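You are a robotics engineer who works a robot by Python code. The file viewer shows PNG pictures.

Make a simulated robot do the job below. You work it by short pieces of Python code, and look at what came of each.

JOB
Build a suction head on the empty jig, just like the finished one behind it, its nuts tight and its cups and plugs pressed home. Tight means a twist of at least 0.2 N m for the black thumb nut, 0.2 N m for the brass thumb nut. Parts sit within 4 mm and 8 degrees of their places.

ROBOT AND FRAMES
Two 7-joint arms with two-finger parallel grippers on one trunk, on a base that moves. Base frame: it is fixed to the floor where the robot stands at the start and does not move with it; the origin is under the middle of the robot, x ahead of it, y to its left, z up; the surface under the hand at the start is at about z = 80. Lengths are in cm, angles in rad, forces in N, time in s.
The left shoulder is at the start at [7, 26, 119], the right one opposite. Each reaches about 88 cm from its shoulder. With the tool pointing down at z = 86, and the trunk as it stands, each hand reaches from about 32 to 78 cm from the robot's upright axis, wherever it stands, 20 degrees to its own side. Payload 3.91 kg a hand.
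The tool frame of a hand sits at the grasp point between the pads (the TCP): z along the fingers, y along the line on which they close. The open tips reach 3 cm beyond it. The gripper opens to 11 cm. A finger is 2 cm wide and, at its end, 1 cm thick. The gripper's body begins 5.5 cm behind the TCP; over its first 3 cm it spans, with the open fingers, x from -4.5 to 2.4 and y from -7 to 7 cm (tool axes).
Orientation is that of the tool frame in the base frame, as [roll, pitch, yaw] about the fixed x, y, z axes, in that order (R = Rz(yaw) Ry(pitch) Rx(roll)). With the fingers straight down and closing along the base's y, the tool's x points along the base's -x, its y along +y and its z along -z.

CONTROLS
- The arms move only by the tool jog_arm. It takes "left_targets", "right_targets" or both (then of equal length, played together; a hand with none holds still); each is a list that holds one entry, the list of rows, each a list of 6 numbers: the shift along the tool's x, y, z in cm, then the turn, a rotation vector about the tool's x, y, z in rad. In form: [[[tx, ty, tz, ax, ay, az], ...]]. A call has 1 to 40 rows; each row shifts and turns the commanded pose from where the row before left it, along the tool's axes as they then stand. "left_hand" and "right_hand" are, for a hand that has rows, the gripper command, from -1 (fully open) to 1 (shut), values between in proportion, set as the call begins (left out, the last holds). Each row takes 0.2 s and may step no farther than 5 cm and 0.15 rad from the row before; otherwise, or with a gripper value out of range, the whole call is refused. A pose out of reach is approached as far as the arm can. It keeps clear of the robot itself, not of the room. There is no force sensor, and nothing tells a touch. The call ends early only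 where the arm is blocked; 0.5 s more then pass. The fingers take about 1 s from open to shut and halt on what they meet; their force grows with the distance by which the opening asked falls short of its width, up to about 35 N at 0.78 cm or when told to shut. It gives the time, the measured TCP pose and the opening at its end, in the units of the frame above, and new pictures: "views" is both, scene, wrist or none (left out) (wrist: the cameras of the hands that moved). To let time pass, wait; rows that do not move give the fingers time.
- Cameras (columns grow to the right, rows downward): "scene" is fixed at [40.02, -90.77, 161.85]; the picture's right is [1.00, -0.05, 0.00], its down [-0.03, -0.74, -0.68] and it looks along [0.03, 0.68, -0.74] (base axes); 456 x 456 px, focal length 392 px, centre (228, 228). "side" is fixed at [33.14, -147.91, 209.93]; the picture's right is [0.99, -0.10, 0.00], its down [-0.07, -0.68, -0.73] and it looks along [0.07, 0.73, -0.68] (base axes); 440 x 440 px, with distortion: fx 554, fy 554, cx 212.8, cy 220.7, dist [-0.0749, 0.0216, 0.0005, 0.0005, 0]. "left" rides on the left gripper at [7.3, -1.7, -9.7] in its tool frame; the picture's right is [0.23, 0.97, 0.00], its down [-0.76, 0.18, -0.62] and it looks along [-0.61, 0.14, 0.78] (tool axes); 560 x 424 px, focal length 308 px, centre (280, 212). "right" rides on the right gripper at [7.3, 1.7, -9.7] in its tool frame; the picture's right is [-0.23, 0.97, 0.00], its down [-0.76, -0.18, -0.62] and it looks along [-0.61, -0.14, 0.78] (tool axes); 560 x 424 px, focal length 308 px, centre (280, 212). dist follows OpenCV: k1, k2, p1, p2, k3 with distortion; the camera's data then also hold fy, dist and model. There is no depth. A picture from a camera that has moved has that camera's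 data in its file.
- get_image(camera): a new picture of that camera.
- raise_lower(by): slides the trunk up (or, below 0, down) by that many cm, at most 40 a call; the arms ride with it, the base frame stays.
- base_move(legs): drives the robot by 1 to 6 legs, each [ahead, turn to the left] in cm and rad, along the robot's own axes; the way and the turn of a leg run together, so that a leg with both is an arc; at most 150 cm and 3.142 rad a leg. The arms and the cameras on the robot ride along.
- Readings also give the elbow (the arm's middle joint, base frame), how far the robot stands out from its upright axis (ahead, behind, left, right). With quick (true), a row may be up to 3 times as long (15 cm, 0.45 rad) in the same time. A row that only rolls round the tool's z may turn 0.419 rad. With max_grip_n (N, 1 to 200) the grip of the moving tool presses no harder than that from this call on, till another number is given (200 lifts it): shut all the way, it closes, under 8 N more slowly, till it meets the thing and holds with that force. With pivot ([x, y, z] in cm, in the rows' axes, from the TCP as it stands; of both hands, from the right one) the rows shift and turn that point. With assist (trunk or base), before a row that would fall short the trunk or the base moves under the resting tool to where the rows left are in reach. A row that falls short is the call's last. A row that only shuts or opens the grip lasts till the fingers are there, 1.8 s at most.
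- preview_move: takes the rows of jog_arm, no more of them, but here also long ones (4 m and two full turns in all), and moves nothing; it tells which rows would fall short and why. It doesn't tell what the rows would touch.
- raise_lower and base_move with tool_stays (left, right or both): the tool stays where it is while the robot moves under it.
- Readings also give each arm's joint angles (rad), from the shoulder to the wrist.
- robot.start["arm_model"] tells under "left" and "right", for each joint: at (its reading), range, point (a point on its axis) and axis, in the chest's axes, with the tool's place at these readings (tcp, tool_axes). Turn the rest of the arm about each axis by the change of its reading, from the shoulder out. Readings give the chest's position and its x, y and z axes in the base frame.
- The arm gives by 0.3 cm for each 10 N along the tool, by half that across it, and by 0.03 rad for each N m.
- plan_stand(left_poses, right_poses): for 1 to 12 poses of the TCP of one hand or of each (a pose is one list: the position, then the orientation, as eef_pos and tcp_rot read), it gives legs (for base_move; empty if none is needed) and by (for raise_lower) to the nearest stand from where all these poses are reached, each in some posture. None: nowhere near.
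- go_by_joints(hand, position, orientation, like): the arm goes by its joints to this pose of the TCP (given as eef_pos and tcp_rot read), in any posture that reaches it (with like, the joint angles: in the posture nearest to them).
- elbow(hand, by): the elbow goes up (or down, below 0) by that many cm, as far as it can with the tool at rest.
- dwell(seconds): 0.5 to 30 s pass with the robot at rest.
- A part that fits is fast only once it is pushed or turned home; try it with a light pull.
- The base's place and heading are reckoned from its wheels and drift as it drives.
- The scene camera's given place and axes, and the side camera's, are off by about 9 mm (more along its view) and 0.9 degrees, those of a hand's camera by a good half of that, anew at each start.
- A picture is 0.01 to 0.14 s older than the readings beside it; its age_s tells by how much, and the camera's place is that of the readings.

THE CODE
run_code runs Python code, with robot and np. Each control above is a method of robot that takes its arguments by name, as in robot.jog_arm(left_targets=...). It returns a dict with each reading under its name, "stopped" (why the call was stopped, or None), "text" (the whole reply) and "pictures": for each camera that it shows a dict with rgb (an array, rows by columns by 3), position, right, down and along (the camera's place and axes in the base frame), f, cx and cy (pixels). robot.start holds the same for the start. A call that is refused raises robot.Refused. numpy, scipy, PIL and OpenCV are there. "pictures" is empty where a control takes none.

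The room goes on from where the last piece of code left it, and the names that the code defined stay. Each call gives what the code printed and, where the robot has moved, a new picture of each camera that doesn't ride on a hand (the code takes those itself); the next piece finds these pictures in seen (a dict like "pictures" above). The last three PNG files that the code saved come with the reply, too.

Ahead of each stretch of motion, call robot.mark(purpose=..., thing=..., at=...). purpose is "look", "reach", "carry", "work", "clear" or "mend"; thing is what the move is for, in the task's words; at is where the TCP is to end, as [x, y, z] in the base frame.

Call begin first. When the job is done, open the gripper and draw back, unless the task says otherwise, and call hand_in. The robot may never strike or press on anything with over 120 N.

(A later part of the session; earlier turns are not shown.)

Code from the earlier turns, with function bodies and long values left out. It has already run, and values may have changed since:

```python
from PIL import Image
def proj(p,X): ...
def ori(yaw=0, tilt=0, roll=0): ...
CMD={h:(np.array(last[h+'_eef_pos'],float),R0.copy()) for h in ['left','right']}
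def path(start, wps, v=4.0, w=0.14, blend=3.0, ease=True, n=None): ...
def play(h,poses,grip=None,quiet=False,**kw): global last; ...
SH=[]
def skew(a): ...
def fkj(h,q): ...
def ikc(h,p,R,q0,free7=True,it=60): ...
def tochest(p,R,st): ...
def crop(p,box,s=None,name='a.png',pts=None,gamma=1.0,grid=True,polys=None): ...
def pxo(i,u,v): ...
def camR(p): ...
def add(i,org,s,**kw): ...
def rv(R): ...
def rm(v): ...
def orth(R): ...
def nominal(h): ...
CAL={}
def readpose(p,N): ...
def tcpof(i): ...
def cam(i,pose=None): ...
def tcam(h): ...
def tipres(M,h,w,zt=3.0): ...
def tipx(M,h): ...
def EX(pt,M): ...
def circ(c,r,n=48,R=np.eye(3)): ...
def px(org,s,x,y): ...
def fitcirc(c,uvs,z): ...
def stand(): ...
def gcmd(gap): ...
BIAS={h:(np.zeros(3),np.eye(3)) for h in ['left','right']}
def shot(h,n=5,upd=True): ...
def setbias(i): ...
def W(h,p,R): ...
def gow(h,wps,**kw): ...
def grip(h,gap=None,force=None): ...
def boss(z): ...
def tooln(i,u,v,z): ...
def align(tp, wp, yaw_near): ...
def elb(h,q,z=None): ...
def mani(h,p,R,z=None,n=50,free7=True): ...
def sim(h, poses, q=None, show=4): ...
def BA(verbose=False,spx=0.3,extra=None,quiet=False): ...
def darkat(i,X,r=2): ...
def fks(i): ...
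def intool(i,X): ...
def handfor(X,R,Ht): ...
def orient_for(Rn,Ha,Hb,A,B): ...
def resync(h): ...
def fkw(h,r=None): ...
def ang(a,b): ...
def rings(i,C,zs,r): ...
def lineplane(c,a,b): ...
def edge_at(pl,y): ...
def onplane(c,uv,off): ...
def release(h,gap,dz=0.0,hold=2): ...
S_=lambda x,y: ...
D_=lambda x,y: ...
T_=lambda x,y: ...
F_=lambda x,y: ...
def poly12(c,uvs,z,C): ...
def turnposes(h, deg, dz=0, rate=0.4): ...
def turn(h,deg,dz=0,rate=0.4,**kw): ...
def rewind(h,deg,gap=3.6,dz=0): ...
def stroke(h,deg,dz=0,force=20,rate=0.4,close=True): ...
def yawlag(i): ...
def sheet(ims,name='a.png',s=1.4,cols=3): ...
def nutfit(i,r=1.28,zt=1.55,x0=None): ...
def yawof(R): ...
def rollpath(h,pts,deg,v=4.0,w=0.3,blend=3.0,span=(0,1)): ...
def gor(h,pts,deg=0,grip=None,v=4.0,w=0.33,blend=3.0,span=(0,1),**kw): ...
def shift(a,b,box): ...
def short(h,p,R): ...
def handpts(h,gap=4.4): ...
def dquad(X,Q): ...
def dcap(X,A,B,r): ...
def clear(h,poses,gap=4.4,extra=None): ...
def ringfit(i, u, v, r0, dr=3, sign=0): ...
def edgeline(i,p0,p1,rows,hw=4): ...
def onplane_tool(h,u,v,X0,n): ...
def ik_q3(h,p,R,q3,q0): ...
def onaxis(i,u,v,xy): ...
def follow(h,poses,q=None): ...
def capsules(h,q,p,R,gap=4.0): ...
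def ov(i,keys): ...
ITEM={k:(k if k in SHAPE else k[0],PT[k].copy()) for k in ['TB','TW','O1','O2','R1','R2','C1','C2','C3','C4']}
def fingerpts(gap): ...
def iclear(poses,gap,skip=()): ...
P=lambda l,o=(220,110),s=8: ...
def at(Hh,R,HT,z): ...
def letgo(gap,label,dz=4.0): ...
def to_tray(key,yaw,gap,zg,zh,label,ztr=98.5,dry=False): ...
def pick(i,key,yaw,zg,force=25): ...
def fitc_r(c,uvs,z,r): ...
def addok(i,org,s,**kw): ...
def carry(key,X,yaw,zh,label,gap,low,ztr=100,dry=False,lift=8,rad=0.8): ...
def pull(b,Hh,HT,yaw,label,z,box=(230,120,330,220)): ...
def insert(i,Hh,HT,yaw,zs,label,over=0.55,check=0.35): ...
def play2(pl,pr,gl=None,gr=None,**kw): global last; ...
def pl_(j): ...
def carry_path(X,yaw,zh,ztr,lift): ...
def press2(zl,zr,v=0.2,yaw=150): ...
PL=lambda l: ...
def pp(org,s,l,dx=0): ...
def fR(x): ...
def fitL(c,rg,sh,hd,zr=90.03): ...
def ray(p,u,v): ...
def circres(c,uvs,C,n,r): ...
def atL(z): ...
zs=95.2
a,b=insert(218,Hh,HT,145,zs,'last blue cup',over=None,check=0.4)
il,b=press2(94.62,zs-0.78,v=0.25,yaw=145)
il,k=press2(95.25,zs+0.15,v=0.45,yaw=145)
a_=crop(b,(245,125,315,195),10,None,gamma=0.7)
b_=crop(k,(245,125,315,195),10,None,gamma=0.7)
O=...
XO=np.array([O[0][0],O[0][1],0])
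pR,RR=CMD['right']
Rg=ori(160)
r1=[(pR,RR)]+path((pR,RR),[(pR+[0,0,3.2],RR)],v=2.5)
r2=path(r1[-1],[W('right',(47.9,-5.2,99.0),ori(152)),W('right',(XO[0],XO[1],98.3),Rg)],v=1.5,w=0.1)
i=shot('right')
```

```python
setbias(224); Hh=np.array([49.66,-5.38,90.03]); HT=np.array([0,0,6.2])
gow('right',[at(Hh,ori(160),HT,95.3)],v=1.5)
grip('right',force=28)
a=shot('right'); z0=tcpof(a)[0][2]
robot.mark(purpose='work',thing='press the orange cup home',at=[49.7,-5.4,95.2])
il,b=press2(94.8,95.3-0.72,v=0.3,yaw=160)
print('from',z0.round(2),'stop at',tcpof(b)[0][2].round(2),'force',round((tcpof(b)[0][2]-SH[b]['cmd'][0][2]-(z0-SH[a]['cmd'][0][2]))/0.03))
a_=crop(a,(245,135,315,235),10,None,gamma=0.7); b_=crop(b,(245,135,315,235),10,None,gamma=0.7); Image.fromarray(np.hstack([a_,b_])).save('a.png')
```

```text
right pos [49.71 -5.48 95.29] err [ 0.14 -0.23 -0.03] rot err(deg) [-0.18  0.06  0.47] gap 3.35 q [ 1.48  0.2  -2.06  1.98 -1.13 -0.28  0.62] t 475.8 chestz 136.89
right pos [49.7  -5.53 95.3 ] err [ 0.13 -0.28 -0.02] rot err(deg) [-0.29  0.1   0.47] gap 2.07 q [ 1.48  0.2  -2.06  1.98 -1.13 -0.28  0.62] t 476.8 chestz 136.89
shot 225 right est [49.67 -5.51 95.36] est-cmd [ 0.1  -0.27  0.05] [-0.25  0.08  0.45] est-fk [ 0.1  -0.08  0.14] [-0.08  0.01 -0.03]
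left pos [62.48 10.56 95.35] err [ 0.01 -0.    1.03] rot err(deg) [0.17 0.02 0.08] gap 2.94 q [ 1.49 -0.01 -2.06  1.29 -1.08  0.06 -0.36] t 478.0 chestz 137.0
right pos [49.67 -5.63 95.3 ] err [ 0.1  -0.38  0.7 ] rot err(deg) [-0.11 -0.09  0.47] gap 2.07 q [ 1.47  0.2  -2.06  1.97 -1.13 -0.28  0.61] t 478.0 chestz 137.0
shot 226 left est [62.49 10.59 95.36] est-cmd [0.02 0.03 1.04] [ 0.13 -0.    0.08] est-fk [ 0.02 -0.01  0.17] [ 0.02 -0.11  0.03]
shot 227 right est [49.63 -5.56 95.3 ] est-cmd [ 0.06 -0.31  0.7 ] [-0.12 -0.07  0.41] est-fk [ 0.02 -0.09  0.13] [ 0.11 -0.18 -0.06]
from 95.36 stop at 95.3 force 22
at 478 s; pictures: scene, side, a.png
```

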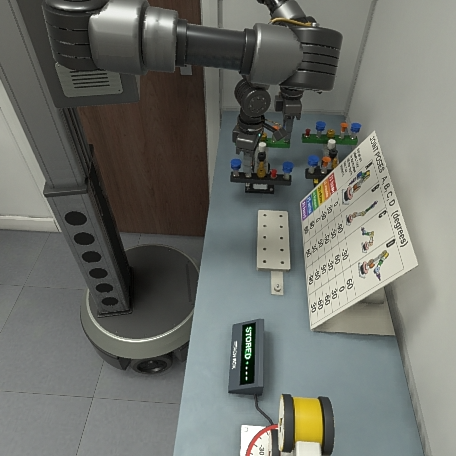

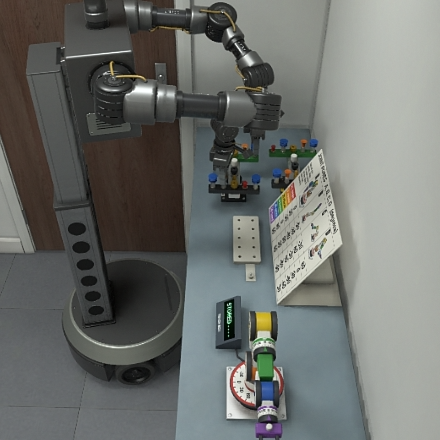

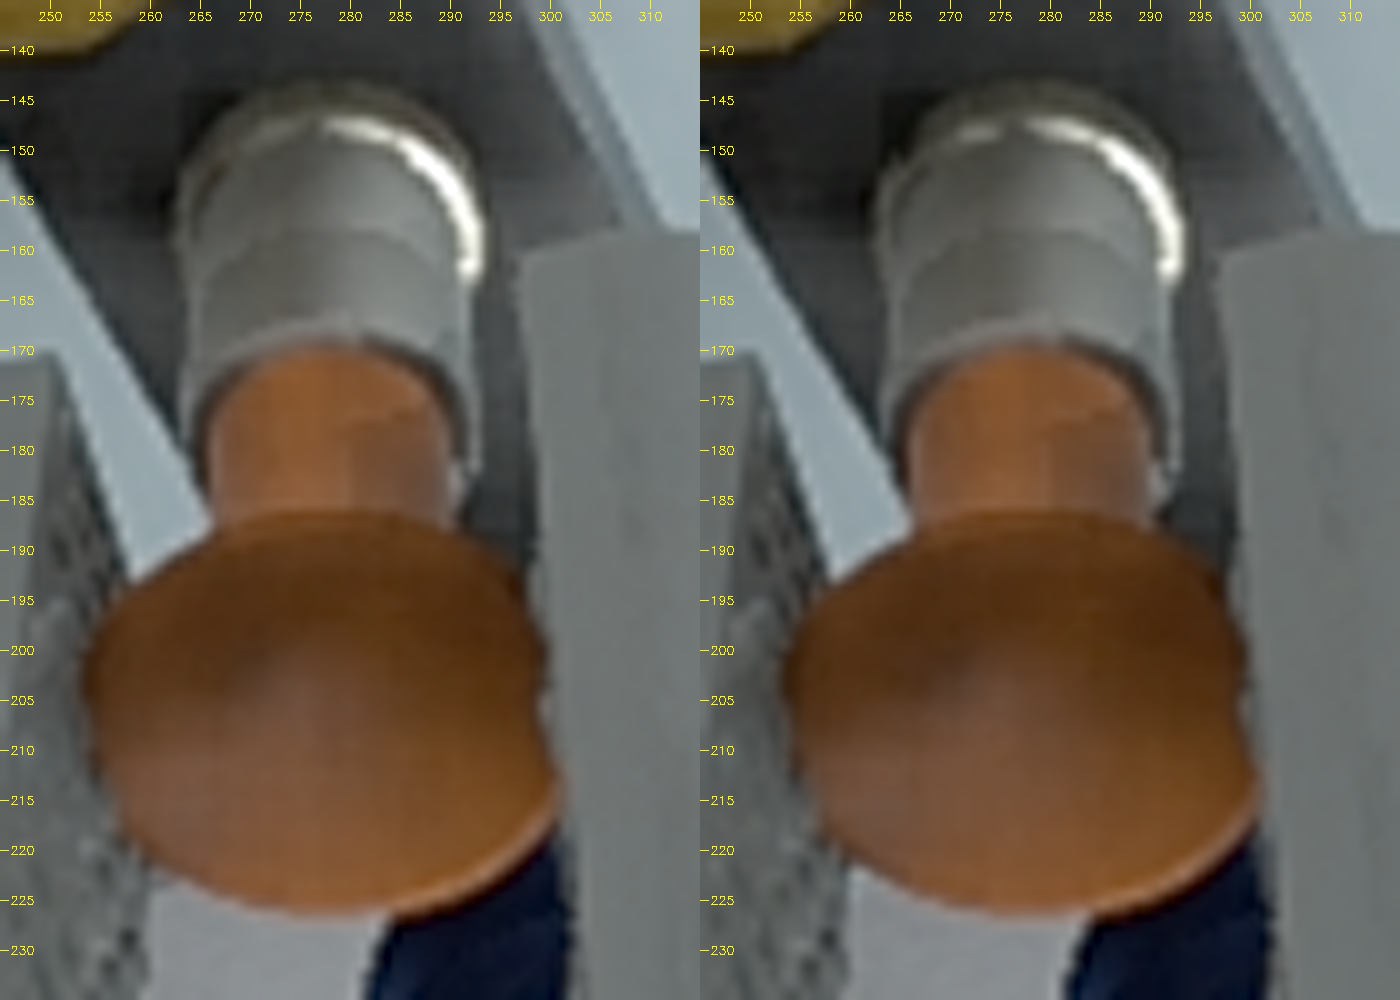

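```python
robot.mark(purpose='work',thing='light pull on the orange cup',at=[49.7,-5.4,95.5])
il,k=press2(95.27,95.55,v=0.45,yaw=160)
print('rose',(tcpof(k)[0][2]-tcpof(b)[0][2]).round(2))
a_=crop(b,(245,135,315,235),10,None,gamma=0.7); b_=crop(k,(245,135,315,235),10,None,gamma=0.7); Image.fromarray(np.hstack([a_,b_])).save('a.png')
crop(k,(0,0,560,424),2,'b.png'); crop(il,(0,0,560,424),2,'c.png')
```

```text
left pos [62.47 10.59 95.35] err [0.   0.03 0.56] rot err(deg) [0.17 0.13 0.31] gap 2.94 q [ 1.5   0.   -2.06  1.3  -1.08  0.05 -0.35] t 479.3 chestz 137.04
right pos [49.76 -5.53 95.68] err [ 0.19 -0.28  0.11] rot err(deg) [-0.29  0.1   0.47] gap 2.07 q [ 1.48  0.2  -2.05  1.98 -1.14 -0.27  0.62] t 479.3 chestz 137.04
shot 228 left est [62.51 10.6  95.3 ] est-cmd [0.04 0.04 0.51] [0.12 0.11 0.28] est-fk [ 0.12 -0.06 -0.04] [ 0.08  0.06 -0.02]
shot 229 right est [49.77 -5.52 95.68] est-cmd [ 0.2  -0.27  0.12] [-0.31  0.11  0.44] est-fk [ 0.09 -0.03 -0.05] [0.02 0.12 0.06]
rose 0.38
b.png origin 0 0 scale 2
c.png origin 0 0 scale 2
at 479 s; pictures: scene, side, a.png, b.png, c.png
```

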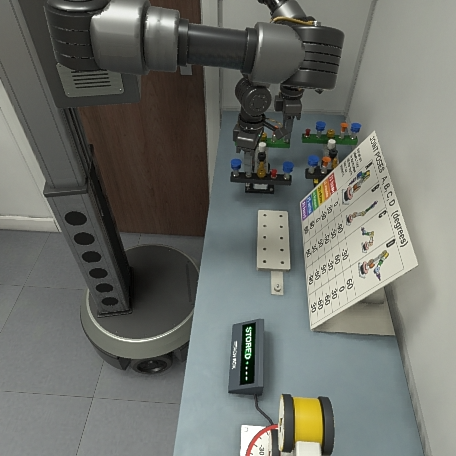

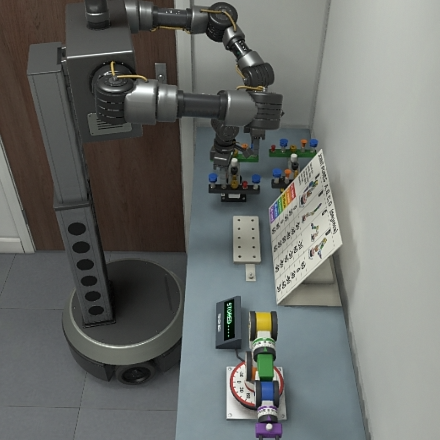

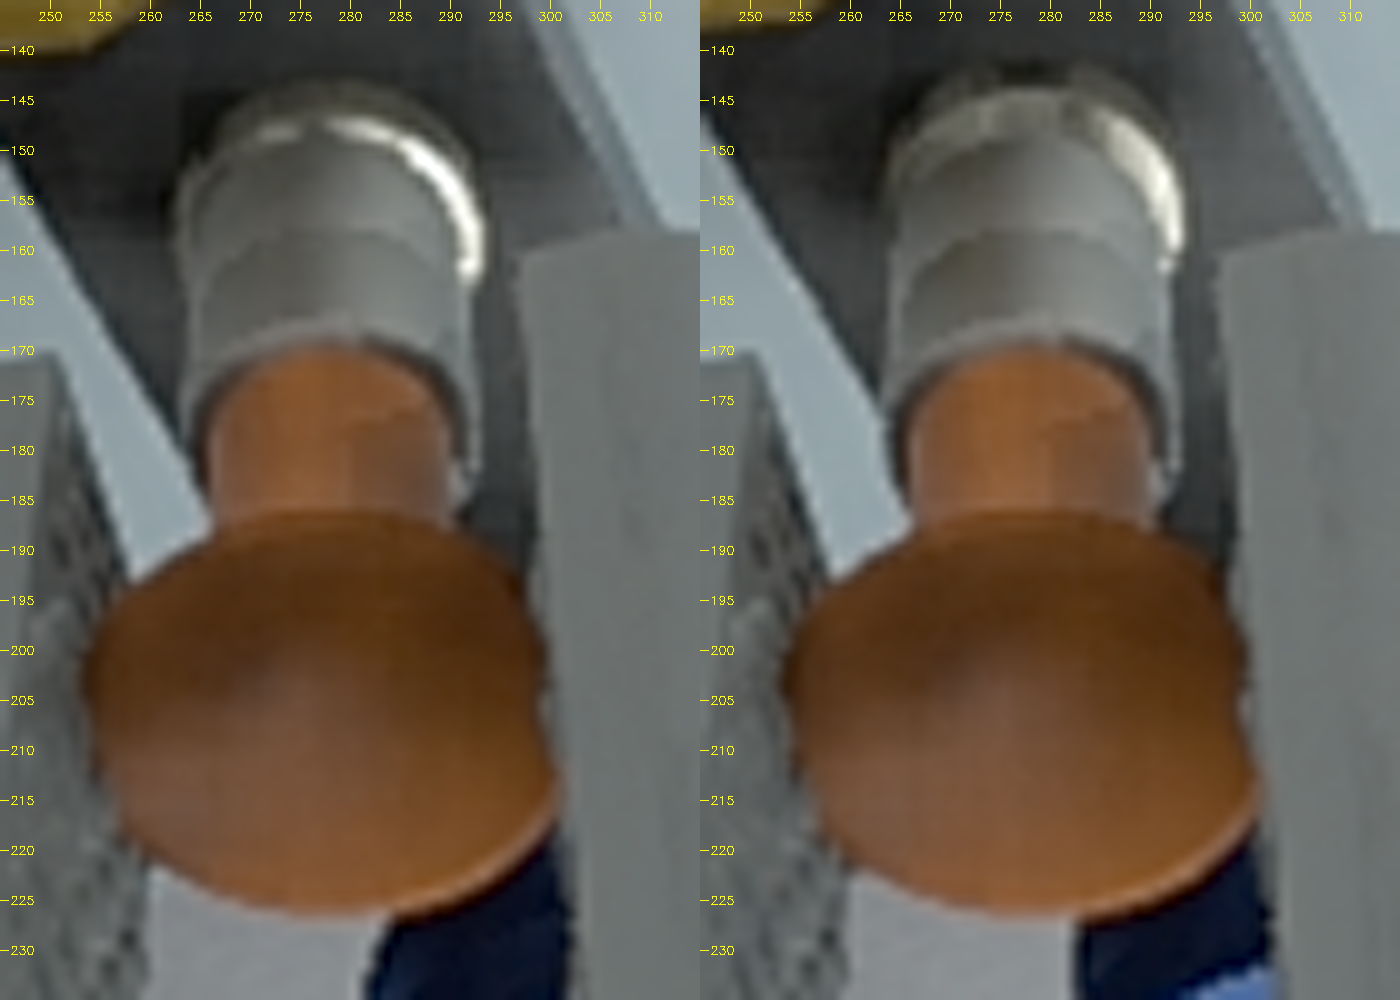

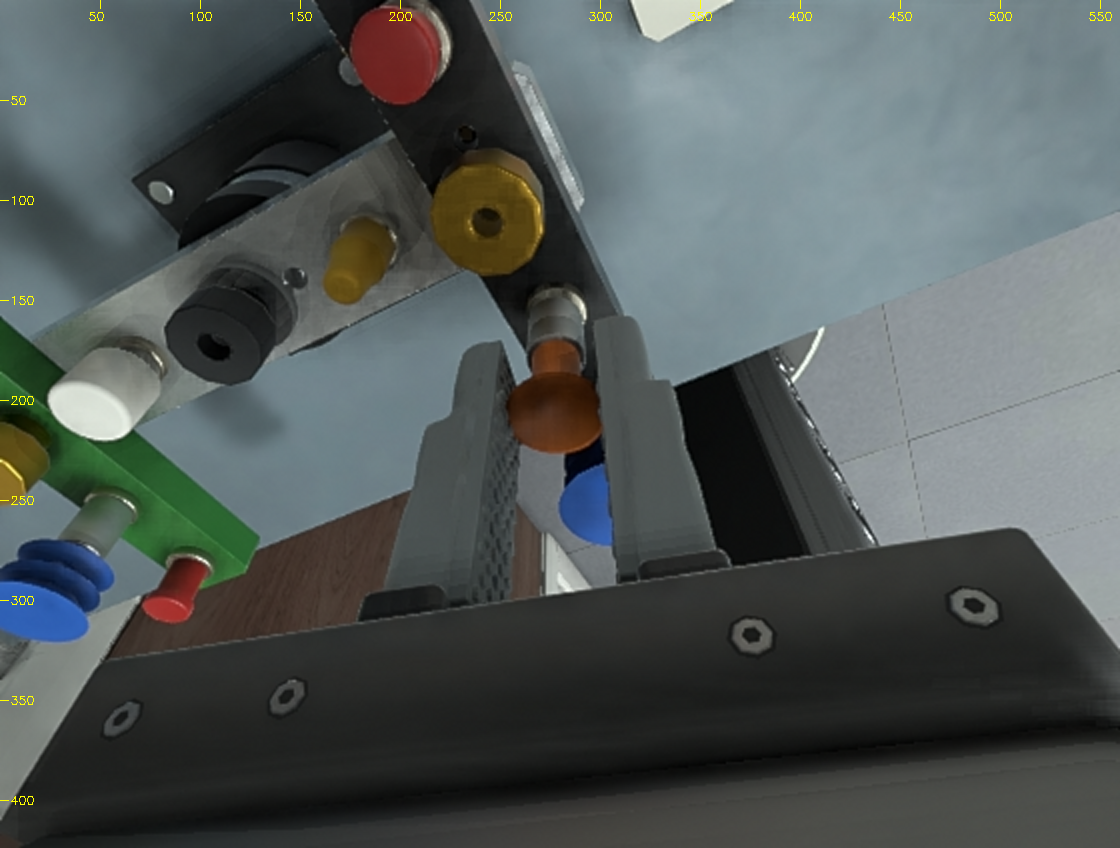

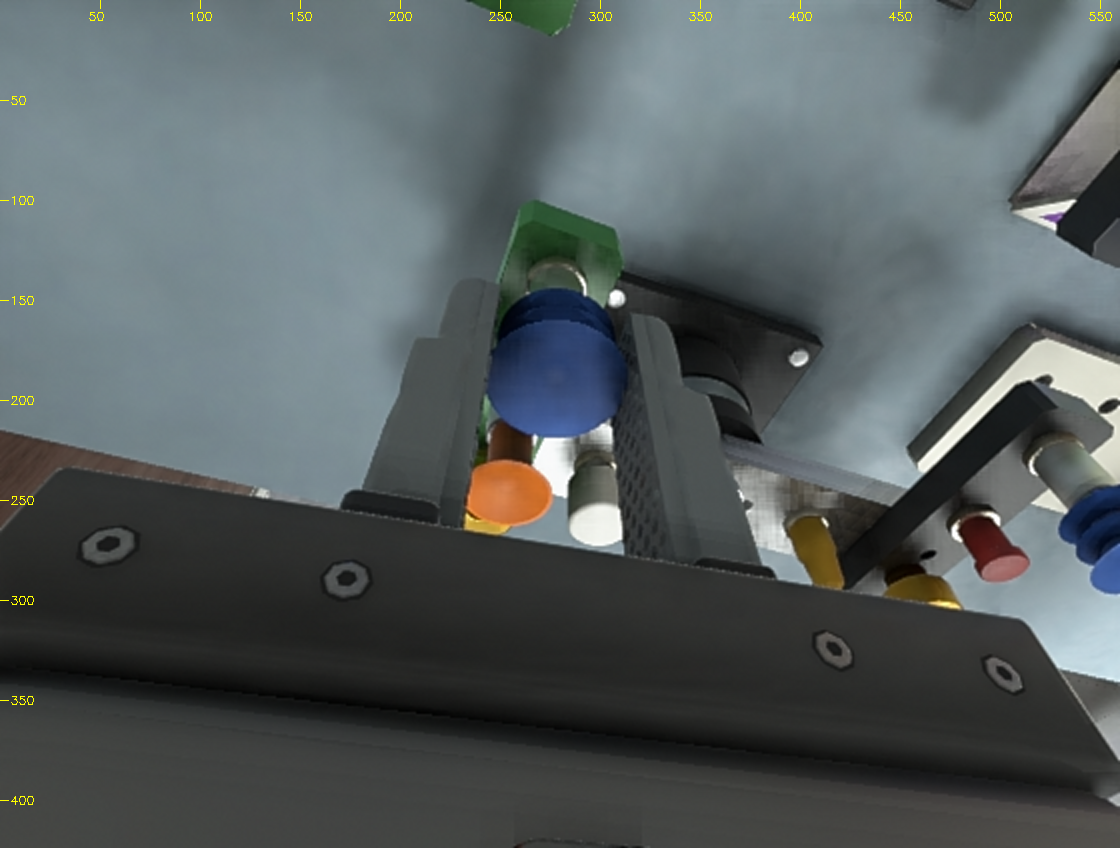

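```python
robot.mark(purpose='mend',thing='press the orange cup home again',at=[49.7,-5.4,95.3])
il,m=press2(95.15,95.2,v=0.25,yaw=160)
ims=[crop(q,(255,135,305,175),10,None,gamma=0.7) for q in (b,k,m)]; Image.fromarray(np.hstack(ims)).save('a.png')
```

```text
left pos [62.51 10.59 95.3 ] err [0.04 0.03 0.63] rot err(deg) [0.05 0.19 0.19] gap 2.94 q [ 1.5  -0.   -2.06  1.29 -1.08  0.06 -0.36] t 480.1 chestz 137.05
right pos [49.69 -5.52 95.25] err [ 0.12 -0.27  0.03] rot err(deg) [-0.29  0.1   0.47] gap 2.07 q [ 1.48  0.2  -2.05  1.98 -1.14 -0.28  0.62] t 480.1 chestz 137.05
shot 230 left est [62.53 10.59 95.26] est-cmd [0.06 0.03 0.59] [-0.    0.22  0.2 ] est-fk [ 0.08 -0.02 -0.11] [0.01 0.1  0.04]
shot 231 right est [49.75 -5.54 95.26] est-cmd [ 0.18 -0.3   0.05] [-0.26  0.1   0.4 ] est-fk [ 0.12 -0.06 -0.11] [0.03 0.06 0.01]
at 480 s; pictures: scene, side, a.png
```

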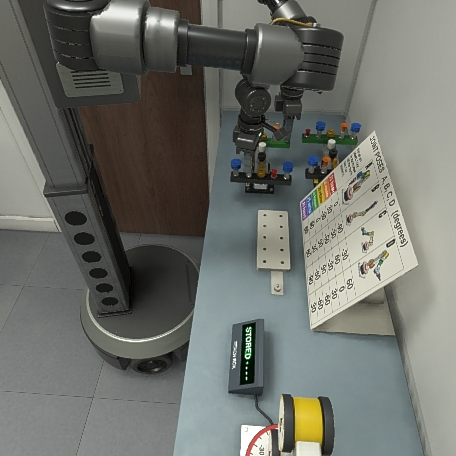

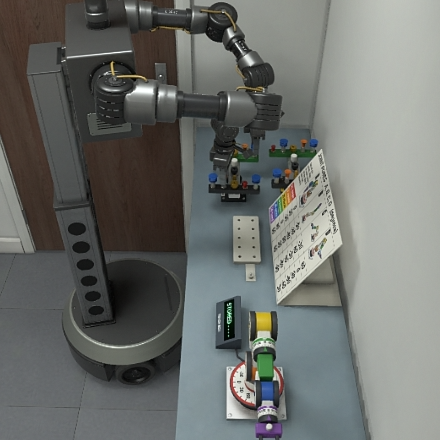

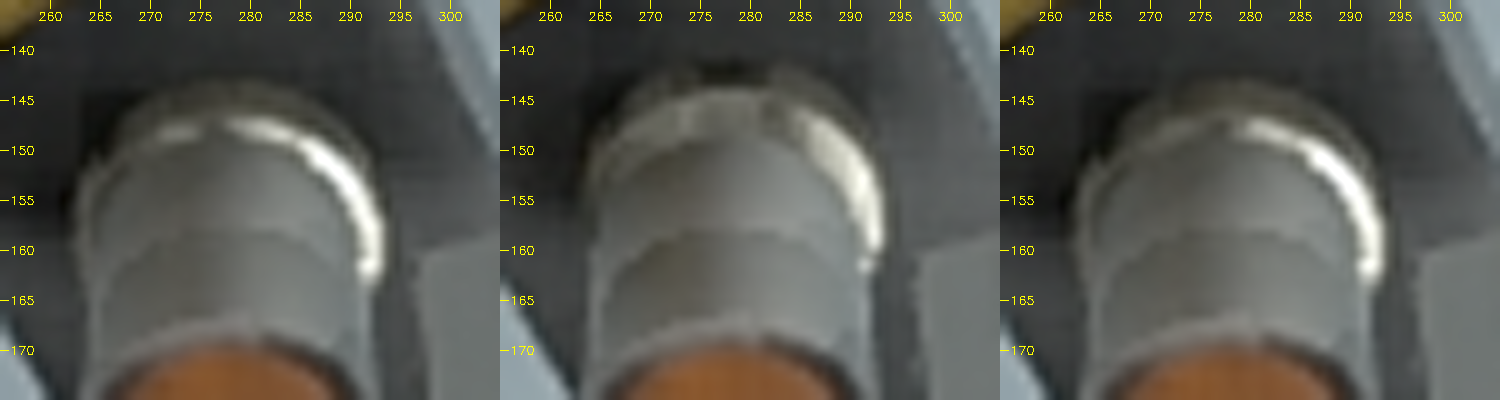

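```python
for q in range(135,len(SH)):
    s_=SH[q]
    if 'cmd' not in s_: continue
    t,R=tcpof(q); t2=readpose(s_,CAL['N'+s_['cam']])[0]
    if t[2]<99 and t[1]>-12 and s_['gap']<3.2:
        print(q,s_['cam'][0],'gap',s_['gap'],'pos',t2,'z err %.2f'%(t2[2]-s_['cmd'][0][2]),'raw err %.2f'%(s_['tcp'][0][2]-s_['cmd'][0][2]),'cmdz %.2f'%s_['cmd'][0][2])
```

```text
135 r gap 2.09 pos [49.58 -5.44 95.29] z err -0.00 raw err -0.01 cmdz 95.29
136 r gap 3.11 pos [49.48 -5.66 98.88] z err 0.09 raw err 0.10 cmdz 98.79
139 r gap 2.14 pos [59.17 10.81 97.89] z err 0.12 raw err 0.16 cmdz 97.77
140 r gap 2.14 pos [58.77 11.01 95.49] z err 0.12 raw err 0.12 cmdz 95.37
141 r gap 2.14 pos [58.89 11.27 94.86] z err 0.54 raw err 0.54 cmdz 94.32
142 r gap 2.14 pos [58.87 11.18 95.12] z err 0.03 raw err 0.09 cmdz 95.09
143 r gap 2.14 pos [58.81 11.06 95.29] z err -0.09 raw err -0.16 cmdz 95.38
144 r gap 3.14 pos [58.92 11.2  99.  ] z err 0.12 raw err 0.16 cmdz 98.88
147 r gap 2.89 pos [62.77 10.54 97.86] z err 0.09 raw err 0.13 cmdz 97.77
148 r gap 2.89 pos [62.57 10.5  95.48] z err -0.02 raw err 0.01 cmdz 95.50
149 r gap 2.89 pos [62.89 10.68 95.09] z err 0.74 raw err 0.72 cmdz 94.35
150 r gap 2.89 pos [62.65 10.48 95.29] z err -0.17 raw err -0.16 cmdz 95.45
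154 r gap 1.46 pos [48.29 12.59 95.84] z err -0.06 raw err -0.16 cmdz 95.90
155 r gap 1.46 pos [48.44 12.5  94.11] z err 0.08 raw err 0.12 cmdz 94.03
156 r gap 1.46 pos [48.31 12.7  93.21] z err 0.27 raw err 0.31 cmdz 92.93
157 r gap 1.46 pos [48.55 12.48 94.2 ] z err 0.21 raw err 0.19 cmdz 93.98
158 r gap 1.46 pos [48.26 12.93 92.88] z err 0.52 raw err 0.58 cmdz 92.36
159 r gap 1.46 pos [48.54 12.33 94.07] z err 0.14 raw err 0.04 cmdz 93.93
161 r gap 1.46 pos [48.3  12.73 93.4 ] z err 0.24 raw err 0.23 cmdz 93.16
162 r gap 2.62 pos [48.55 12.45 97.33] z err -0.04 raw err -0.06 cmdz 97.36
165 r gap 2.84 pos [51.7  11.98 97.69] z err -0.01 raw err 0.00 cmdz 97.70
166 r gap 2.84 pos [52.13 12.24 95.96] z err 0.34 raw err 0.31 cmdz 95.61
167 r gap 2.84 pos [52.07 11.99 96.77] z err 0.09 raw err 0.06 cmdz 96.68
168 r gap 2.84 pos [51.88 12.   95.61] z err 0.12 raw err 0.10 cmdz 95.50
169 r gap 2.85 pos [51.74 12.33 94.81] z err 0.62 raw err 0.52 cmdz 94.20
170 r gap 2.84 pos [52.08 11.91 95.31] z err -0.09 raw err -0.12 cmdz 95.40
173 l gap 0.02 pos [48.37 12.49 96.35] z err 0.45 raw err 0.52 cmdz 95.90
177 l gap 2.99 pos [48.35 12.3  94.29] z err 0.43 raw err 0.40 cmdz 93.86
179 l gap 1.44 pos [48.29 12.31 94.33] z err 0.47 raw err 0.45 cmdz 93.86
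180 r gap 1.45 pos [56.8  -6.46 95.76] z err 0.06 raw err 0.04 cmdz 95.70
181 l gap 1.44 pos [48.12 12.6  93.81] z err 0.69 raw err 0.69 cmdz 93.13
182 l gap 1.44 pos [48.13 12.36 94.45] z err 0.57 raw err 0.60 cmdz 93.88
183 r gap 1.45 pos [56.89 -6.52 95.77] z err 0.07 raw err 0.07 cmdz 95.70
184 r gap 1.45 pos [56.88 -6.32 94.03] z err 0.37 raw err 0.33 cmdz 93.67
185 l gap 1.44 pos [48.16 12.39 94.26] z err 0.98 raw err 1.01 cmdz 93.28
186 r gap 1.45 pos [56.82 -6.43 93.62] z err 0.38 raw err 0.39 cmdz 93.24
187 l gap 1.44 pos [48.13 12.35 94.18] z err 0.95 raw err 0.92 cmdz 93.23
188 r gap 1.45 pos [56.77 -6.39 93.43] z err 0.74 raw err 0.72 cmdz 92.69
189 l gap 1.44 pos [48.34 12.45 94.19] z err 0.41 raw err 0.36 cmdz 93.78
190 r gap 1.45 pos [56.85 -6.32 93.75] z err -0.04 raw err -0.09 cmdz 93.79
191 l gap 1.44 pos [48.26 12.44 96.16] z err 0.53 raw err 0.57 cmdz 95.63
192 l gap 1.44 pos [47.84 12.27 95.03] z err 0.56 raw err 0.60 cmdz 94.47
193 l gap 1.44 pos [47.81 12.24 94.39] z err 1.05 raw err 1.15 cmdz 93.34
194 r gap 1.45 pos [56.8  -6.34 93.49] z err 0.35 raw err 0.32 cmdz 93.14
195 l gap 1.44 pos [47.81 12.24 94.39] z err 1.05 raw err 1.15 cmdz 93.34
196 l gap 1.44 pos [47.96 12.25 94.26] z err 0.54 raw err 0.54 cmdz 93.72
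197 l gap 1.44 pos [48.18 12.4  94.33] z err 0.63 raw err 0.68 cmdz 93.70
198 l gap 1.44 pos [48.25 12.38 93.93] z err 0.97 raw err 0.97 cmdz 92.95
199 r gap 1.45 pos [56.79 -6.36 93.45] z err 0.66 raw err 0.63 cmdz 92.79
200 l gap 1.44 pos [48.24 12.38 93.89] z err 1.26 raw err 1.25 cmdz 92.63
201 r gap 1.45 pos [56.77 -6.31 93.48] z err 0.79 raw err 0.75 cmdz 92.69
202 l gap 1.44 pos [48.28 12.34 94.12] z err 0.41 raw err 0.41 cmdz 93.70
203 r gap 1.45 pos [56.92 -6.45 93.32] z err 0.08 raw err 0.05 cmdz 93.24
206 l gap 1.44 pos [48.3  12.36 93.98] z err 0.58 raw err 0.56 cmdz 93.40
208 r gap 2.9 pos [60.48 -6.96 97.85] z err 0.15 raw err 0.09 cmdz 97.70
209 r gap 2.9 pos [60.52 -6.71 95.58] z err 0.09 raw err 0.05 cmdz 95.49
210 l gap 1.44 pos [48.24 12.34 93.93] z err 1.18 raw err 1.20 cmdz 92.75
211 r gap 2.9 pos [60.46 -6.76 95.15] z err 0.76 raw err 0.75 cmdz 94.39
212 l gap 1.44 pos [48.27 12.41 93.91] z err 0.48 raw err 0.51 cmdz 93.43
213 r gap 2.9 pos [60.43 -6.76 95.23] z err -0.16 raw err -0.20 cmdz 95.39
217 l gap 2.94 pos [62.58 10.63 95.24] z err 0.48 raw err 0.46 cmdz 94.77
218 r gap 2.88 pos [46.2  -4.98 97.64] z err -0.06 raw err -0.04 cmdz 97.70
219 r gap 2.88 pos [46.22 -4.98 95.72] z err 0.06 raw err 0.06 cmdz 95.66
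220 l gap 2.94 pos [62.51 10.62 95.33] z err 1.19 raw err 1.19 cmdz 94.14
221 r gap 2.88 pos [46.11 -5.02 95.18] z err 0.70 raw err 0.68 cmdz 94.48
222 l gap 2.94 pos [62.59 10.64 95.19] z err 0.42 raw err 0.43 cmdz 94.77
223 r gap 2.88 pos [46.17 -5.   95.28] z err -0.13 raw err -0.19 cmdz 95.41
225 r gap 2.07 pos [49.67 -5.51 95.36] z err 0.05 raw err -0.02 cmdz 95.32
226 l gap 2.94 pos [62.49 10.59 95.36] z err 1.04 raw err 1.03 cmdz 94.32
227 r gap 2.07 pos [49.63 -5.56 95.3 ] z err 0.70 raw err 0.70 cmdz 94.60
228 l gap 2.94 pos [62.51 10.6  95.3 ] z err 0.51 raw err 0.56 cmdz 94.79
229 r gap 2.07 pos [49.77 -5.52 95.68] z err 0.12 raw err 0.11 cmdz 95.57
230 l gap 2.94 pos [62.53 10.59 95.26] z err 0.59 raw err 0.63 cmdz 94.67
231 r gap 2.07 pos [49.75 -5.54 95.26] z err 0.05 raw err 0.03 cmdz 95.22
at 480 s; pictures: none, as the robot has not moved
```

```python
robot.mark(purpose='mend',thing='press the orange cup home again',at=[49.7,-5.4,95.3])
il,b2=press2(94.55,94.28,v=0.3,yaw=160)
print('force',round((tcpof(b2)[0][2]-SH[b2]['cmd'][0][2]-0.08)/0.03))
robot.mark(purpose='work',thing='light pull on the orange cup',at=[49.7,-5.4,95.4])
il,k2=press2(95.2,95.36,v=0.3,yaw=160)
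ims=[crop(q,(255,135,305,175),10,None,gamma=0.7) for q in (m,b2,k2)]; Image.fromarray(np.hstack(ims)).save('a.png')
```

```text
left pos [62.5  10.55 95.34] err [ 0.03 -0.01  1.27] rot err(deg) [ 0.11 -0.1   0.08] gap 2.94 q [ 1.49 -0.01 -2.06  1.28 -1.08  0.06 -0.36] t 481.3 chestz 137.07
right pos [49.64 -5.53 95.21] err [ 0.07 -0.28  0.91] rot err(deg) [-0.25 -0.16  0.3 ] gap 2.07 q [ 1.47  0.2  -2.05  1.97 -1.14 -0.28  0.61] t 481.3 chestz 137.07
shot 232 left est [62.49 10.53 95.34] est-cmd [ 0.02 -0.03  1.27] [ 0.13 -0.12  0.06] est-fk [-0.07 -0.13  0.16] [ 0.   -0.21 -0.02]
shot 233 right est [49.71 -5.54 95.26] est-cmd [ 0.14 -0.29  0.96] [-0.26 -0.13  0.28] est-fk [-0.01 -0.05  0.04] [ 0.1  -0.15 -0.04]
force 29
left pos [62.53 10.58 95.3 ] err [0.06 0.02 0.58] rot err(deg) [-0.06  0.13 -0.04] gap 2.94 q [ 1.5  -0.   -2.05  1.3  -1.08  0.05 -0.36] t 482.6 chestz 136.95
right pos [49.66 -5.5  95.25] err [ 0.09 -0.25 -0.13] rot err(deg) [-0.25 -0.16  0.3 ] gap 2.07 q [ 1.48  0.2  -2.05  1.98 -1.14 -0.28  0.62] t 482.6 chestz 136.95
shot 234 left est [62.52 10.59 95.32] est-cmd [0.05 0.03 0.6 ] [-0.06  0.1  -0.  ] est-fk [0.08 0.07 0.01] [0.04 0.04 0.05]
shot 235 right est [49.73 -5.51 95.3 ] est-cmd [ 0.16 -0.26 -0.08] [-0.29 -0.13  0.27] est-fk [ 0.12 -0.03 -0.04] [ 0.05  0.09 -0.04]
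at 483 s; pictures: scene, side, a.png
```

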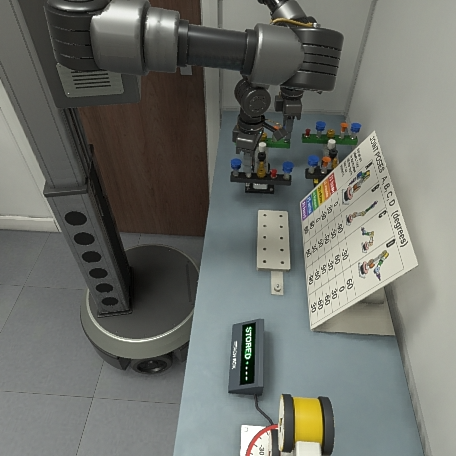

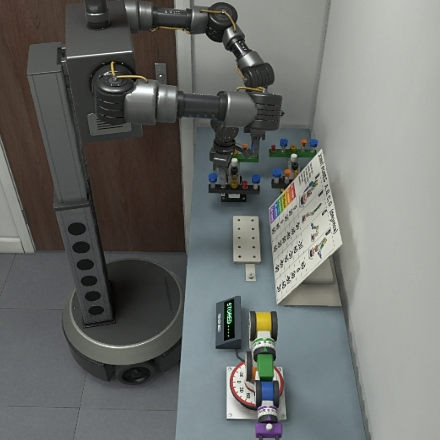

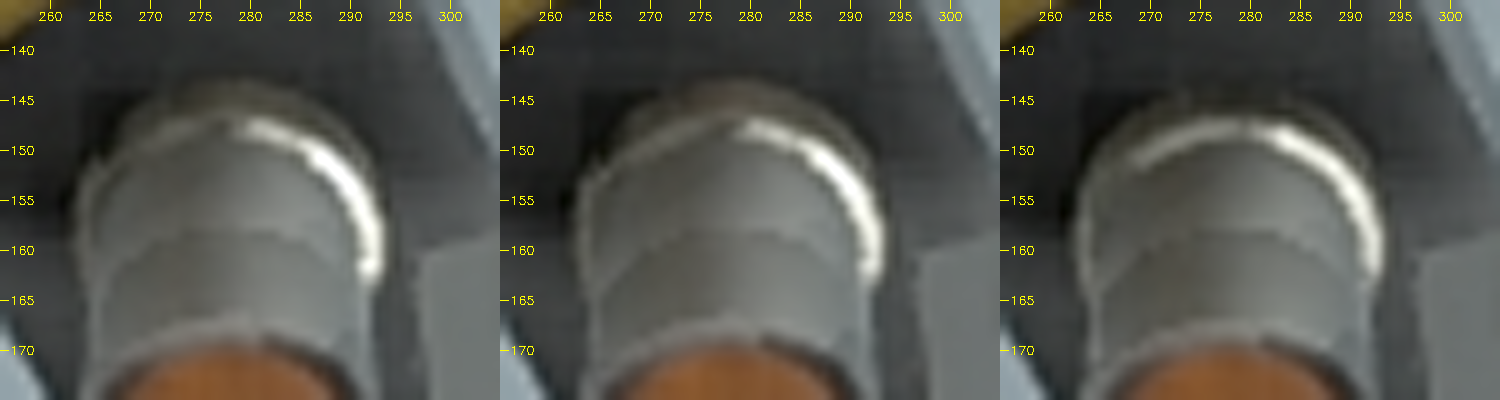

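```python
ir=shot('right',n=10); il=shot('left',n=10)
def tile(q,X,half=26,s=7,dz=0.6):
    u,v=proj(cam(q),[X[0],X[1],X[2]+dz]); u=min(max(u,half),560-half); v=min(max(v,half),424-half)
    return crop(q,(int(u)-half,int(v)-half,int(u)+half,int(v)+half),s,None,gamma=0.75,grid=False)
SE={'R2':(48.25,12.42,90.03),'C3':(51.85,11.95,90.03),'O2':(59.0,11.1,90.03),'C4':(62.57,10.64,90.03),'C1':(46.12,-4.98,90.03),'O1':(49.7,-5.45,90.03),'R1':(56.82,-6.35,90.03),'C2':(60.45,-6.82,90.03),'TB':(53.66,-1.68,88.45),'TW':(55.06,7.4,88.45)}
r1=np.hstack([tile(ir,SE[k]) for k in ('R2','C3','R1','TB','TW')]); r2=np.hstack([tile(il,SE[k]) for k in ('C4','C2','R1','TB','TW')])
Image.fromarray(np.vstack([r1,r2])).save('a.png')
```

```text
shot 236 right est [49.73 -5.51 95.3 ] est-cmd [ 0.16 -0.26 -0.08] [-0.29 -0.13  0.27] est-fk [ 0.12 -0.03 -0.04] [ 0.05  0.09 -0.04]
shot 237 left est [62.52 10.59 95.32] est-cmd [0.05 0.03 0.6 ] [-0.06  0.1  -0.  ] est-fk [0.08 0.07 0.01] [0.04 0.04 0.05]
at 483 s; pictures: a.png
```

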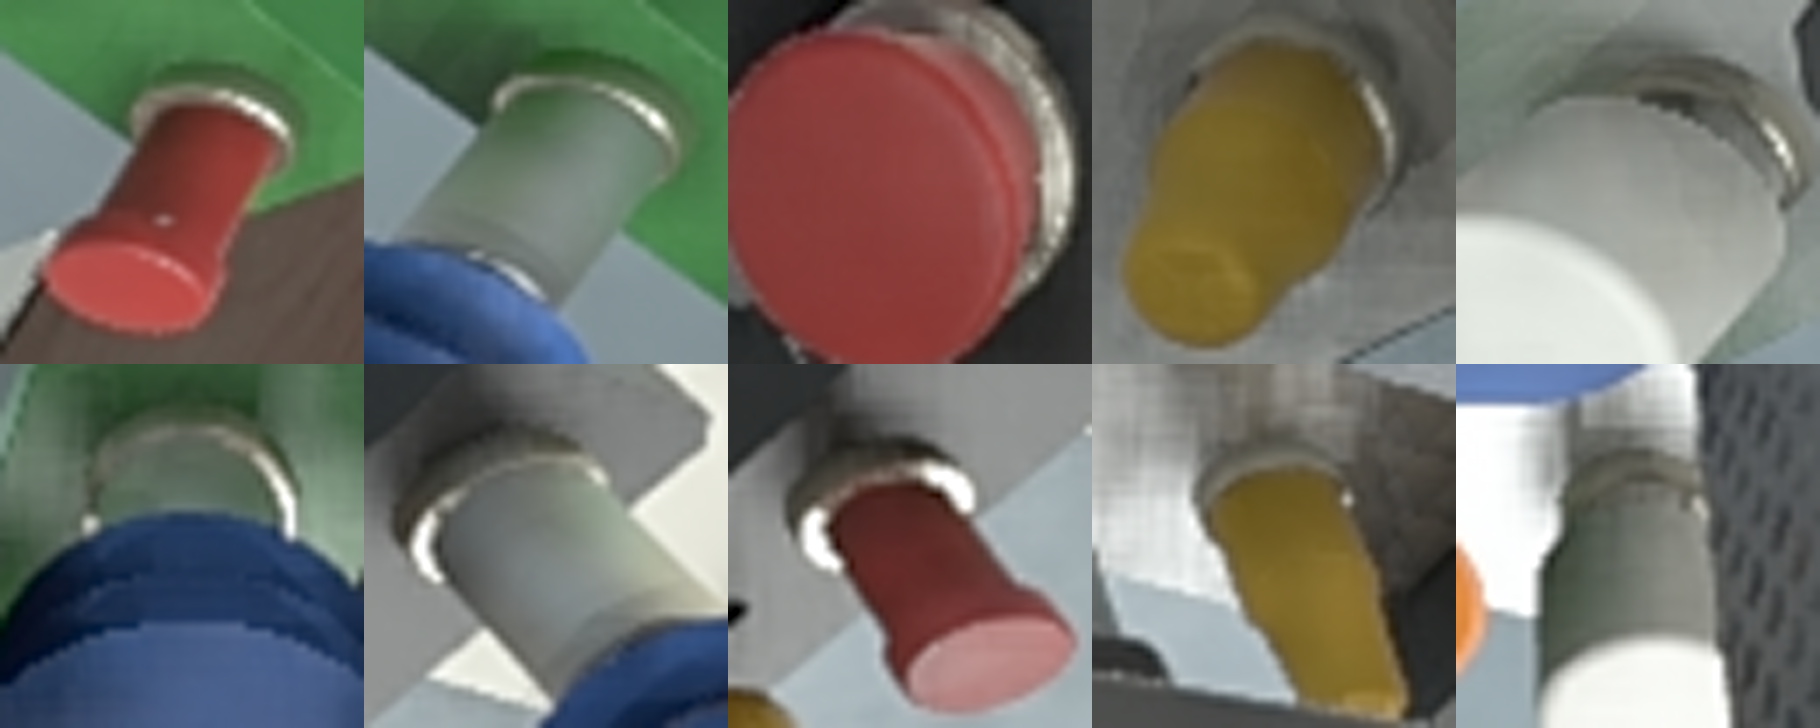

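```python
nl=W('left',*atL(95.25)); nr=W('right',*at(Hh,ori(160),HT,95.2))
l0=[nl,nl,nl]; r0=[nr,nr,nr]
l1=path(nl,[(nl[0]+[0,0,5.0],nl[1])],v=2.5); r1=path(nr,[(nr[0]+[0,0,5.0],nr[1])],v=2.5)
EL=(np.array([58,22,107.]),ori(185)); ER=(np.array([50,-17,107.]),ori(150))
l2=path(l1[-1],[EL],v=3.0); r2=path(r1[-1],[ER],v=3.0)
lw=path(nl,[(nl[0]+[0,0,7.0],nl[1]),EL],v=2.8,blend=2.5); rw=path(nr,[(nr[0]+[0,0,7.0],nr[1]),ER],v=2.8,blend=2.5)
print(len(lw),len(rw))
def fine(ps): return [(a[0]*(1-s)+b[0]*s,b[1]) for a,b in zip(ps[:-1],ps[1:]) for s in (.25,.5,.75,1)]
iclear([(p+BIAS['left'][0],R) for p,R in fine([nl]+lw)],4.8); iclear([(p+BIAS['right'][0],R) for p,R in fine([nr]+rw)],4.0)
clear('left',lw,4.8); clear('right',rw,4.0)
print([round(float(elb('left',q)[3][1]),1) for q,e in follow('left',lw)]); sim('right',rw,show=100)
```

```text
10 9
items {'C4': (0.81, 1)}
items {'O1': (0.79, 4), 'C1': (1.13, 4), 'NB': (1.55, 0)}
{'modelG': (5.3, 0, [1.0, -2.4, 3.0])}
{}
[28.6, 29.0, 29.6, 30.9, 33.1, 35.4, 37.7, 39.9, 41.3, 42.1]
0 [49.57 -5.25 96.31] q [ 1.49  0.2  -2.04  2.   -1.15 -0.27  0.65] elbow [ 57.23 -25.26 132.64] m 0.32 j5 e 0.00
8 [ 50. -17. 107.] q [ 1.75  0.56 -1.99  2.34 -1.23 -0.11  0.79] elbow [ 54.5  -38.48 141.68] m 0.17 j4 e 0.00
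elbow y range -38.484676371309526 -25.261288234116513
at 483 s; pictures: none, as the robot has not moved
```

```python
for E in [(62.5,13,107),(62,15,107),(63,17,106),(60,12,108)]:
    EL=(np.array(E,float),ori(180)); lw=path(nl,[(nl[0]+[0,0,7.0],nl[1]),EL],v=2.8,blend=2.5)
    print(E,[round(float(elb('left',q)[3][1]),1) for q,e in follow('left',lw)][-3:])
for E in [(50,-14,106),(52,-15,106)]:
    ER=(np.array(E,float),ori(155)); rw=path(nr,[(nr[0]+[0,0,7.0],nr[1]),ER],v=2.8,blend=2.5); sim('right',rw,show=100)
```

```text
(62.5, 13, 107) [31.3, 32.1, 32.4]
(62, 15, 107) [32.7, 33.9, 34.4]
(63, 17, 106) [33.8, 35.0, 35.5]
(60, 12, 108) [31.6, 32.4, 32.7]
0 [49.57 -5.25 96.28] q [ 1.49  0.2  -2.04  2.   -1.15 -0.27  0.64] elbow [ 57.23 -25.26 132.62] m 0.32 j5 e 0.00
7 [ 50. -14. 106.] q [ 1.72  0.47 -1.98  2.3  -1.23 -0.12  0.76] elbow [ 55.76 -35.1  140.87] m 0.22 j4 e 0.00
elbow y range -35.10084685454117 -25.25988157416341
0 [49.57 -5.25 96.2 ] q [ 1.49  0.2  -2.04  2.   -1.15 -0.27  0.64] elbow [ 57.22 -25.26 132.55] m 0.32 j5 e 0.00
8 [ 52. -15. 106.] q [ 1.72  0.51 -1.99  2.24 -1.22 -0.1   0.66] elbow [ 55.28 -36.6  140.98] m 0.25 j5 e 0.00
elbow y range -36.599008819032974 -25.255597953068754
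at 483 s; pictures: none, as the robot has not moved
```

```python
EL=(np.array([63,16.5,107.]),ori(180)); ER=(np.array([52,-15,107.]),ori(155))
lw=path(nl,[(nl[0]+[0,0,7.0],nl[1]),EL],v=2.6,blend=2.5,n=9); rw=path(nr,[(nr[0]+[0,0,7.0],nr[1]),ER],v=2.6,blend=2.5,n=9)
print(max(float(elb('left',q)[3][1]) for q,e in follow('left',lw)))
robot.mark(purpose='clear',thing='finished suction head',at=[52,-15,107])
play2(l0+lw,r0+rw,gl=gcmd(4.8),gr=gcmd(4.0))
ir=shot('right',n=10); il=shot('left',n=10)
crop(ir,(0,0,560,424),2,'a.png'); crop(il,(0,0,560,424),2,'b.png')
```

```text
35.218621058518025
left pos [ 62.92  16.53 107.7 ] err [-0.08  0.03  0.7 ] rot err(deg) [ 0.09  0.17 -0.  ] gap 4.82 q [ 1.71  0.18 -1.95  1.53 -1.23  0.15 -0.33] t 485.5 chestz 137.36
right pos [ 52.12 -15.11 107.06] err [ 0.12 -0.11  0.06] rot err(deg) [ 0.01 -0.07  0.25] gap 3.99 q [ 1.73  0.52 -1.97  2.25 -1.23 -0.09  0.66] t 485.5 chestz 137.36
shot 238 right est [ 52.18 -15.14 107.1 ] est-cmd [ 0.18 -0.14  0.1 ] [ 0.01 -0.11  0.22] est-fk [0.19 0.   0.09] [ 0.04 -0.06  0.  ]
shot 239 left est [ 62.97  16.57 107.59] est-cmd [-0.03  0.07  0.59] [0.1  0.19 0.06] est-fk [0.13 0.01 0.13] [-0.05 -0.09 -0.06]
a.png origin 0 0 scale 2
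b.png origin 0 0 scale 2
at 485 s; pictures: scene, side, a.png, b.png
```

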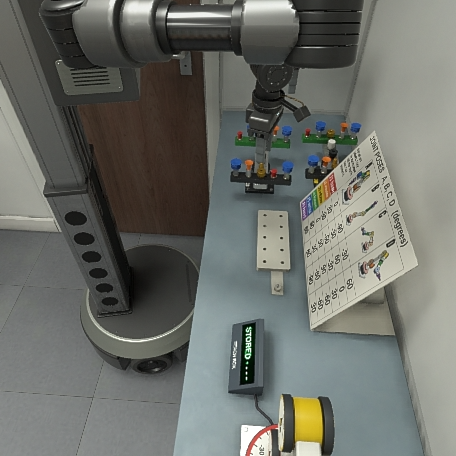

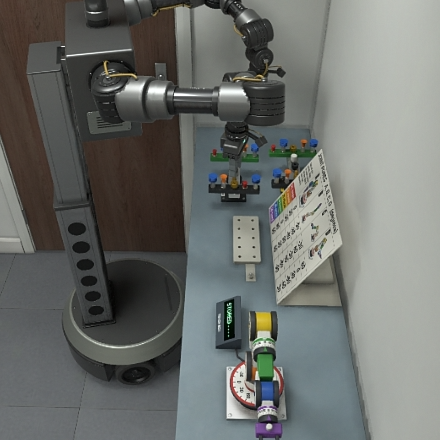

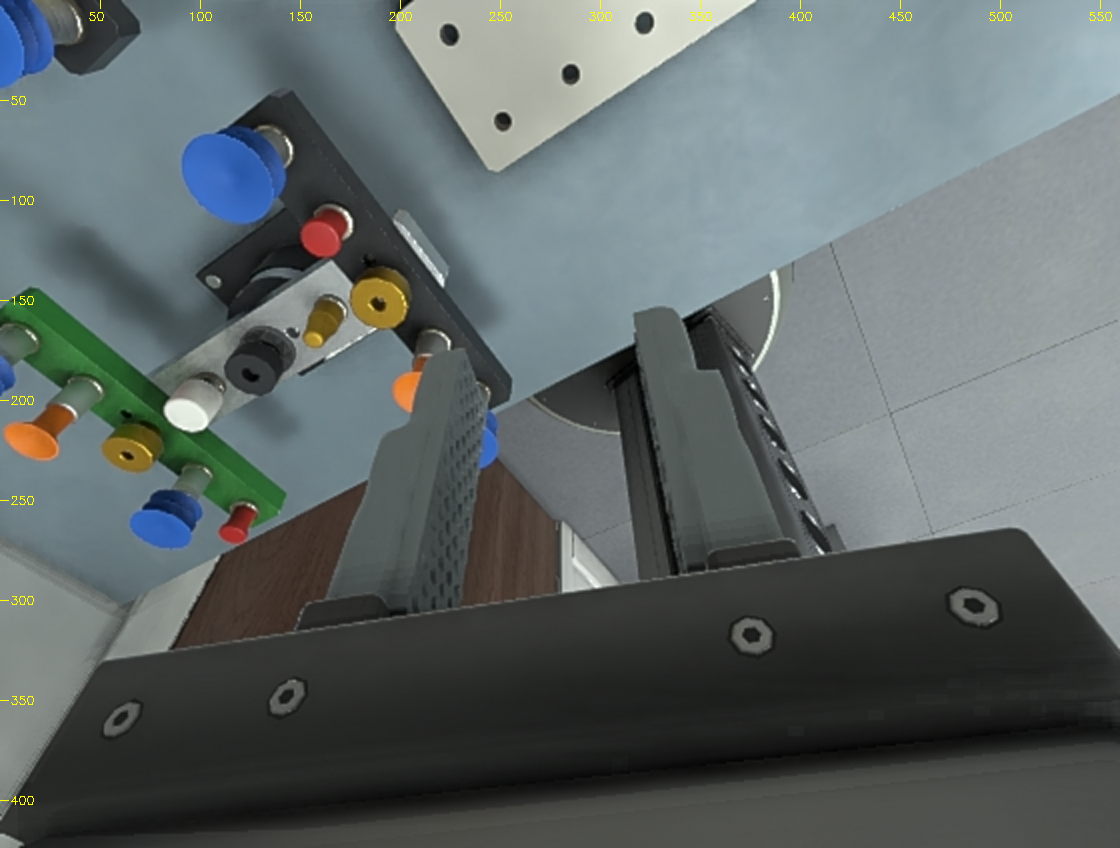

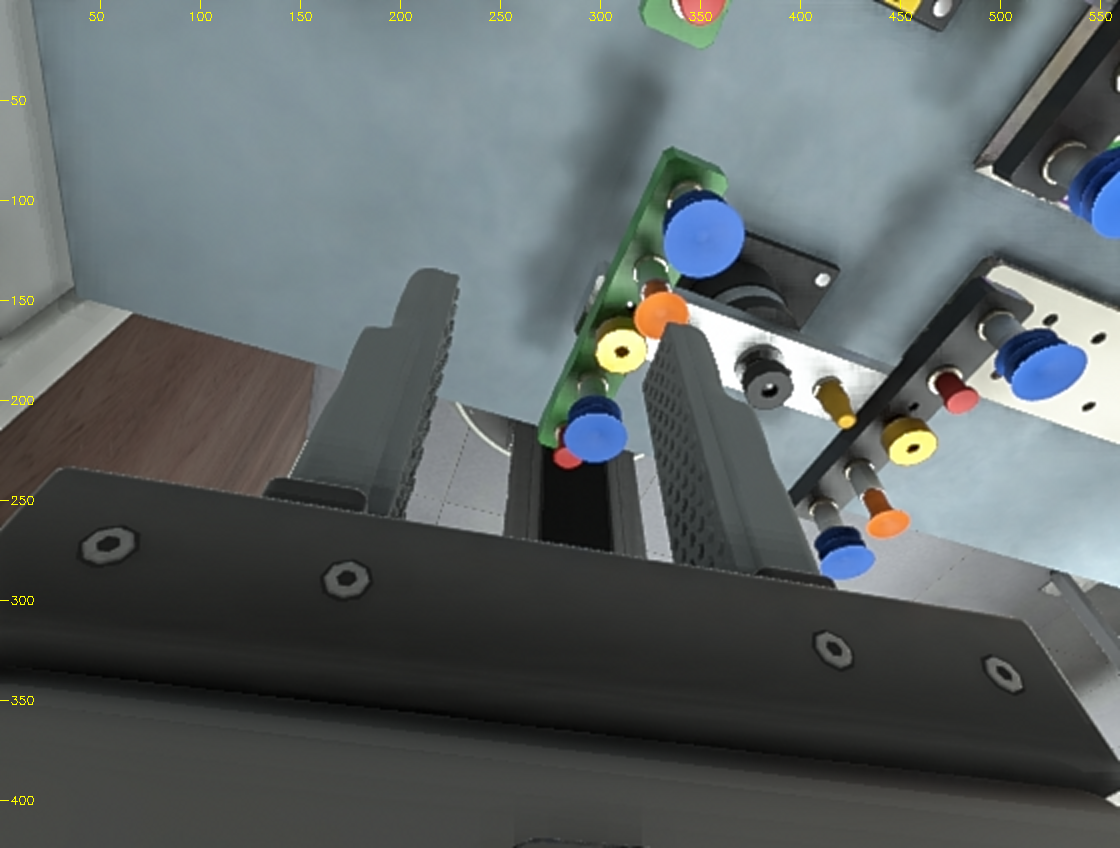

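```python
def tile(q,X,half=18,s=10,dz=0.6):
    u,v=proj(cam(q),[X[0],X[1],X[2]+dz]); u=min(max(u,half),560-half); v=min(max(v,half),424-half)
    return crop(q,(int(u)-half,int(v)-half,int(u)+half,int(v)+half),s,None,gamma=0.75,grid=False)
r1=np.hstack([tile(238,SE[k]) for k in ('R2','C3','O2','C4','R1')]); r2=np.hstack([tile(239,SE[k]) for k in ('C1','O1','R1','C2','O2')])
Image.fromarray(np.vstack([r1,r2])).save('a.png')
s1=shot('scene',n=12); s2=shot('side',n=12)
a_=crop(s1,(222,110,372,205),7,None,grid=False); b_=crop(s2,(198,128,348,213),7,None,grid=False)
Image.fromarray(np.vstack([a_,b_])).save('b.png')
polys=lambda q:[proj(cam(q),circ([x,y,z],r)) for (x,y,z,r) in [(*SE['C1'][:2],94.22,1.57),(*SE['C2'][:2],94.22,1.57),(*SE['C3'][:2],94.22,1.57),(*SE['C4'][:2],94.22,1.57),(*SE['O1'][:2],94.2,1.14),(*SE['O2'][:2],94.2,1.14),(*SE['R1'][:2],91.8,.78),(*SE['R2'][:2],91.8,.78)]]
a_=crop(238,(0,40,270,300),3,None,polys=polys(238)); b_=crop(239,(260,40,560,300),3,None,polys=polys(239))
Image.fromarray(np.hstack([a_,b_])).save('c.png')
```

```text
shot 240 scene
shot 241 side
at 485 s; pictures: a.png, b.png, c.png
```

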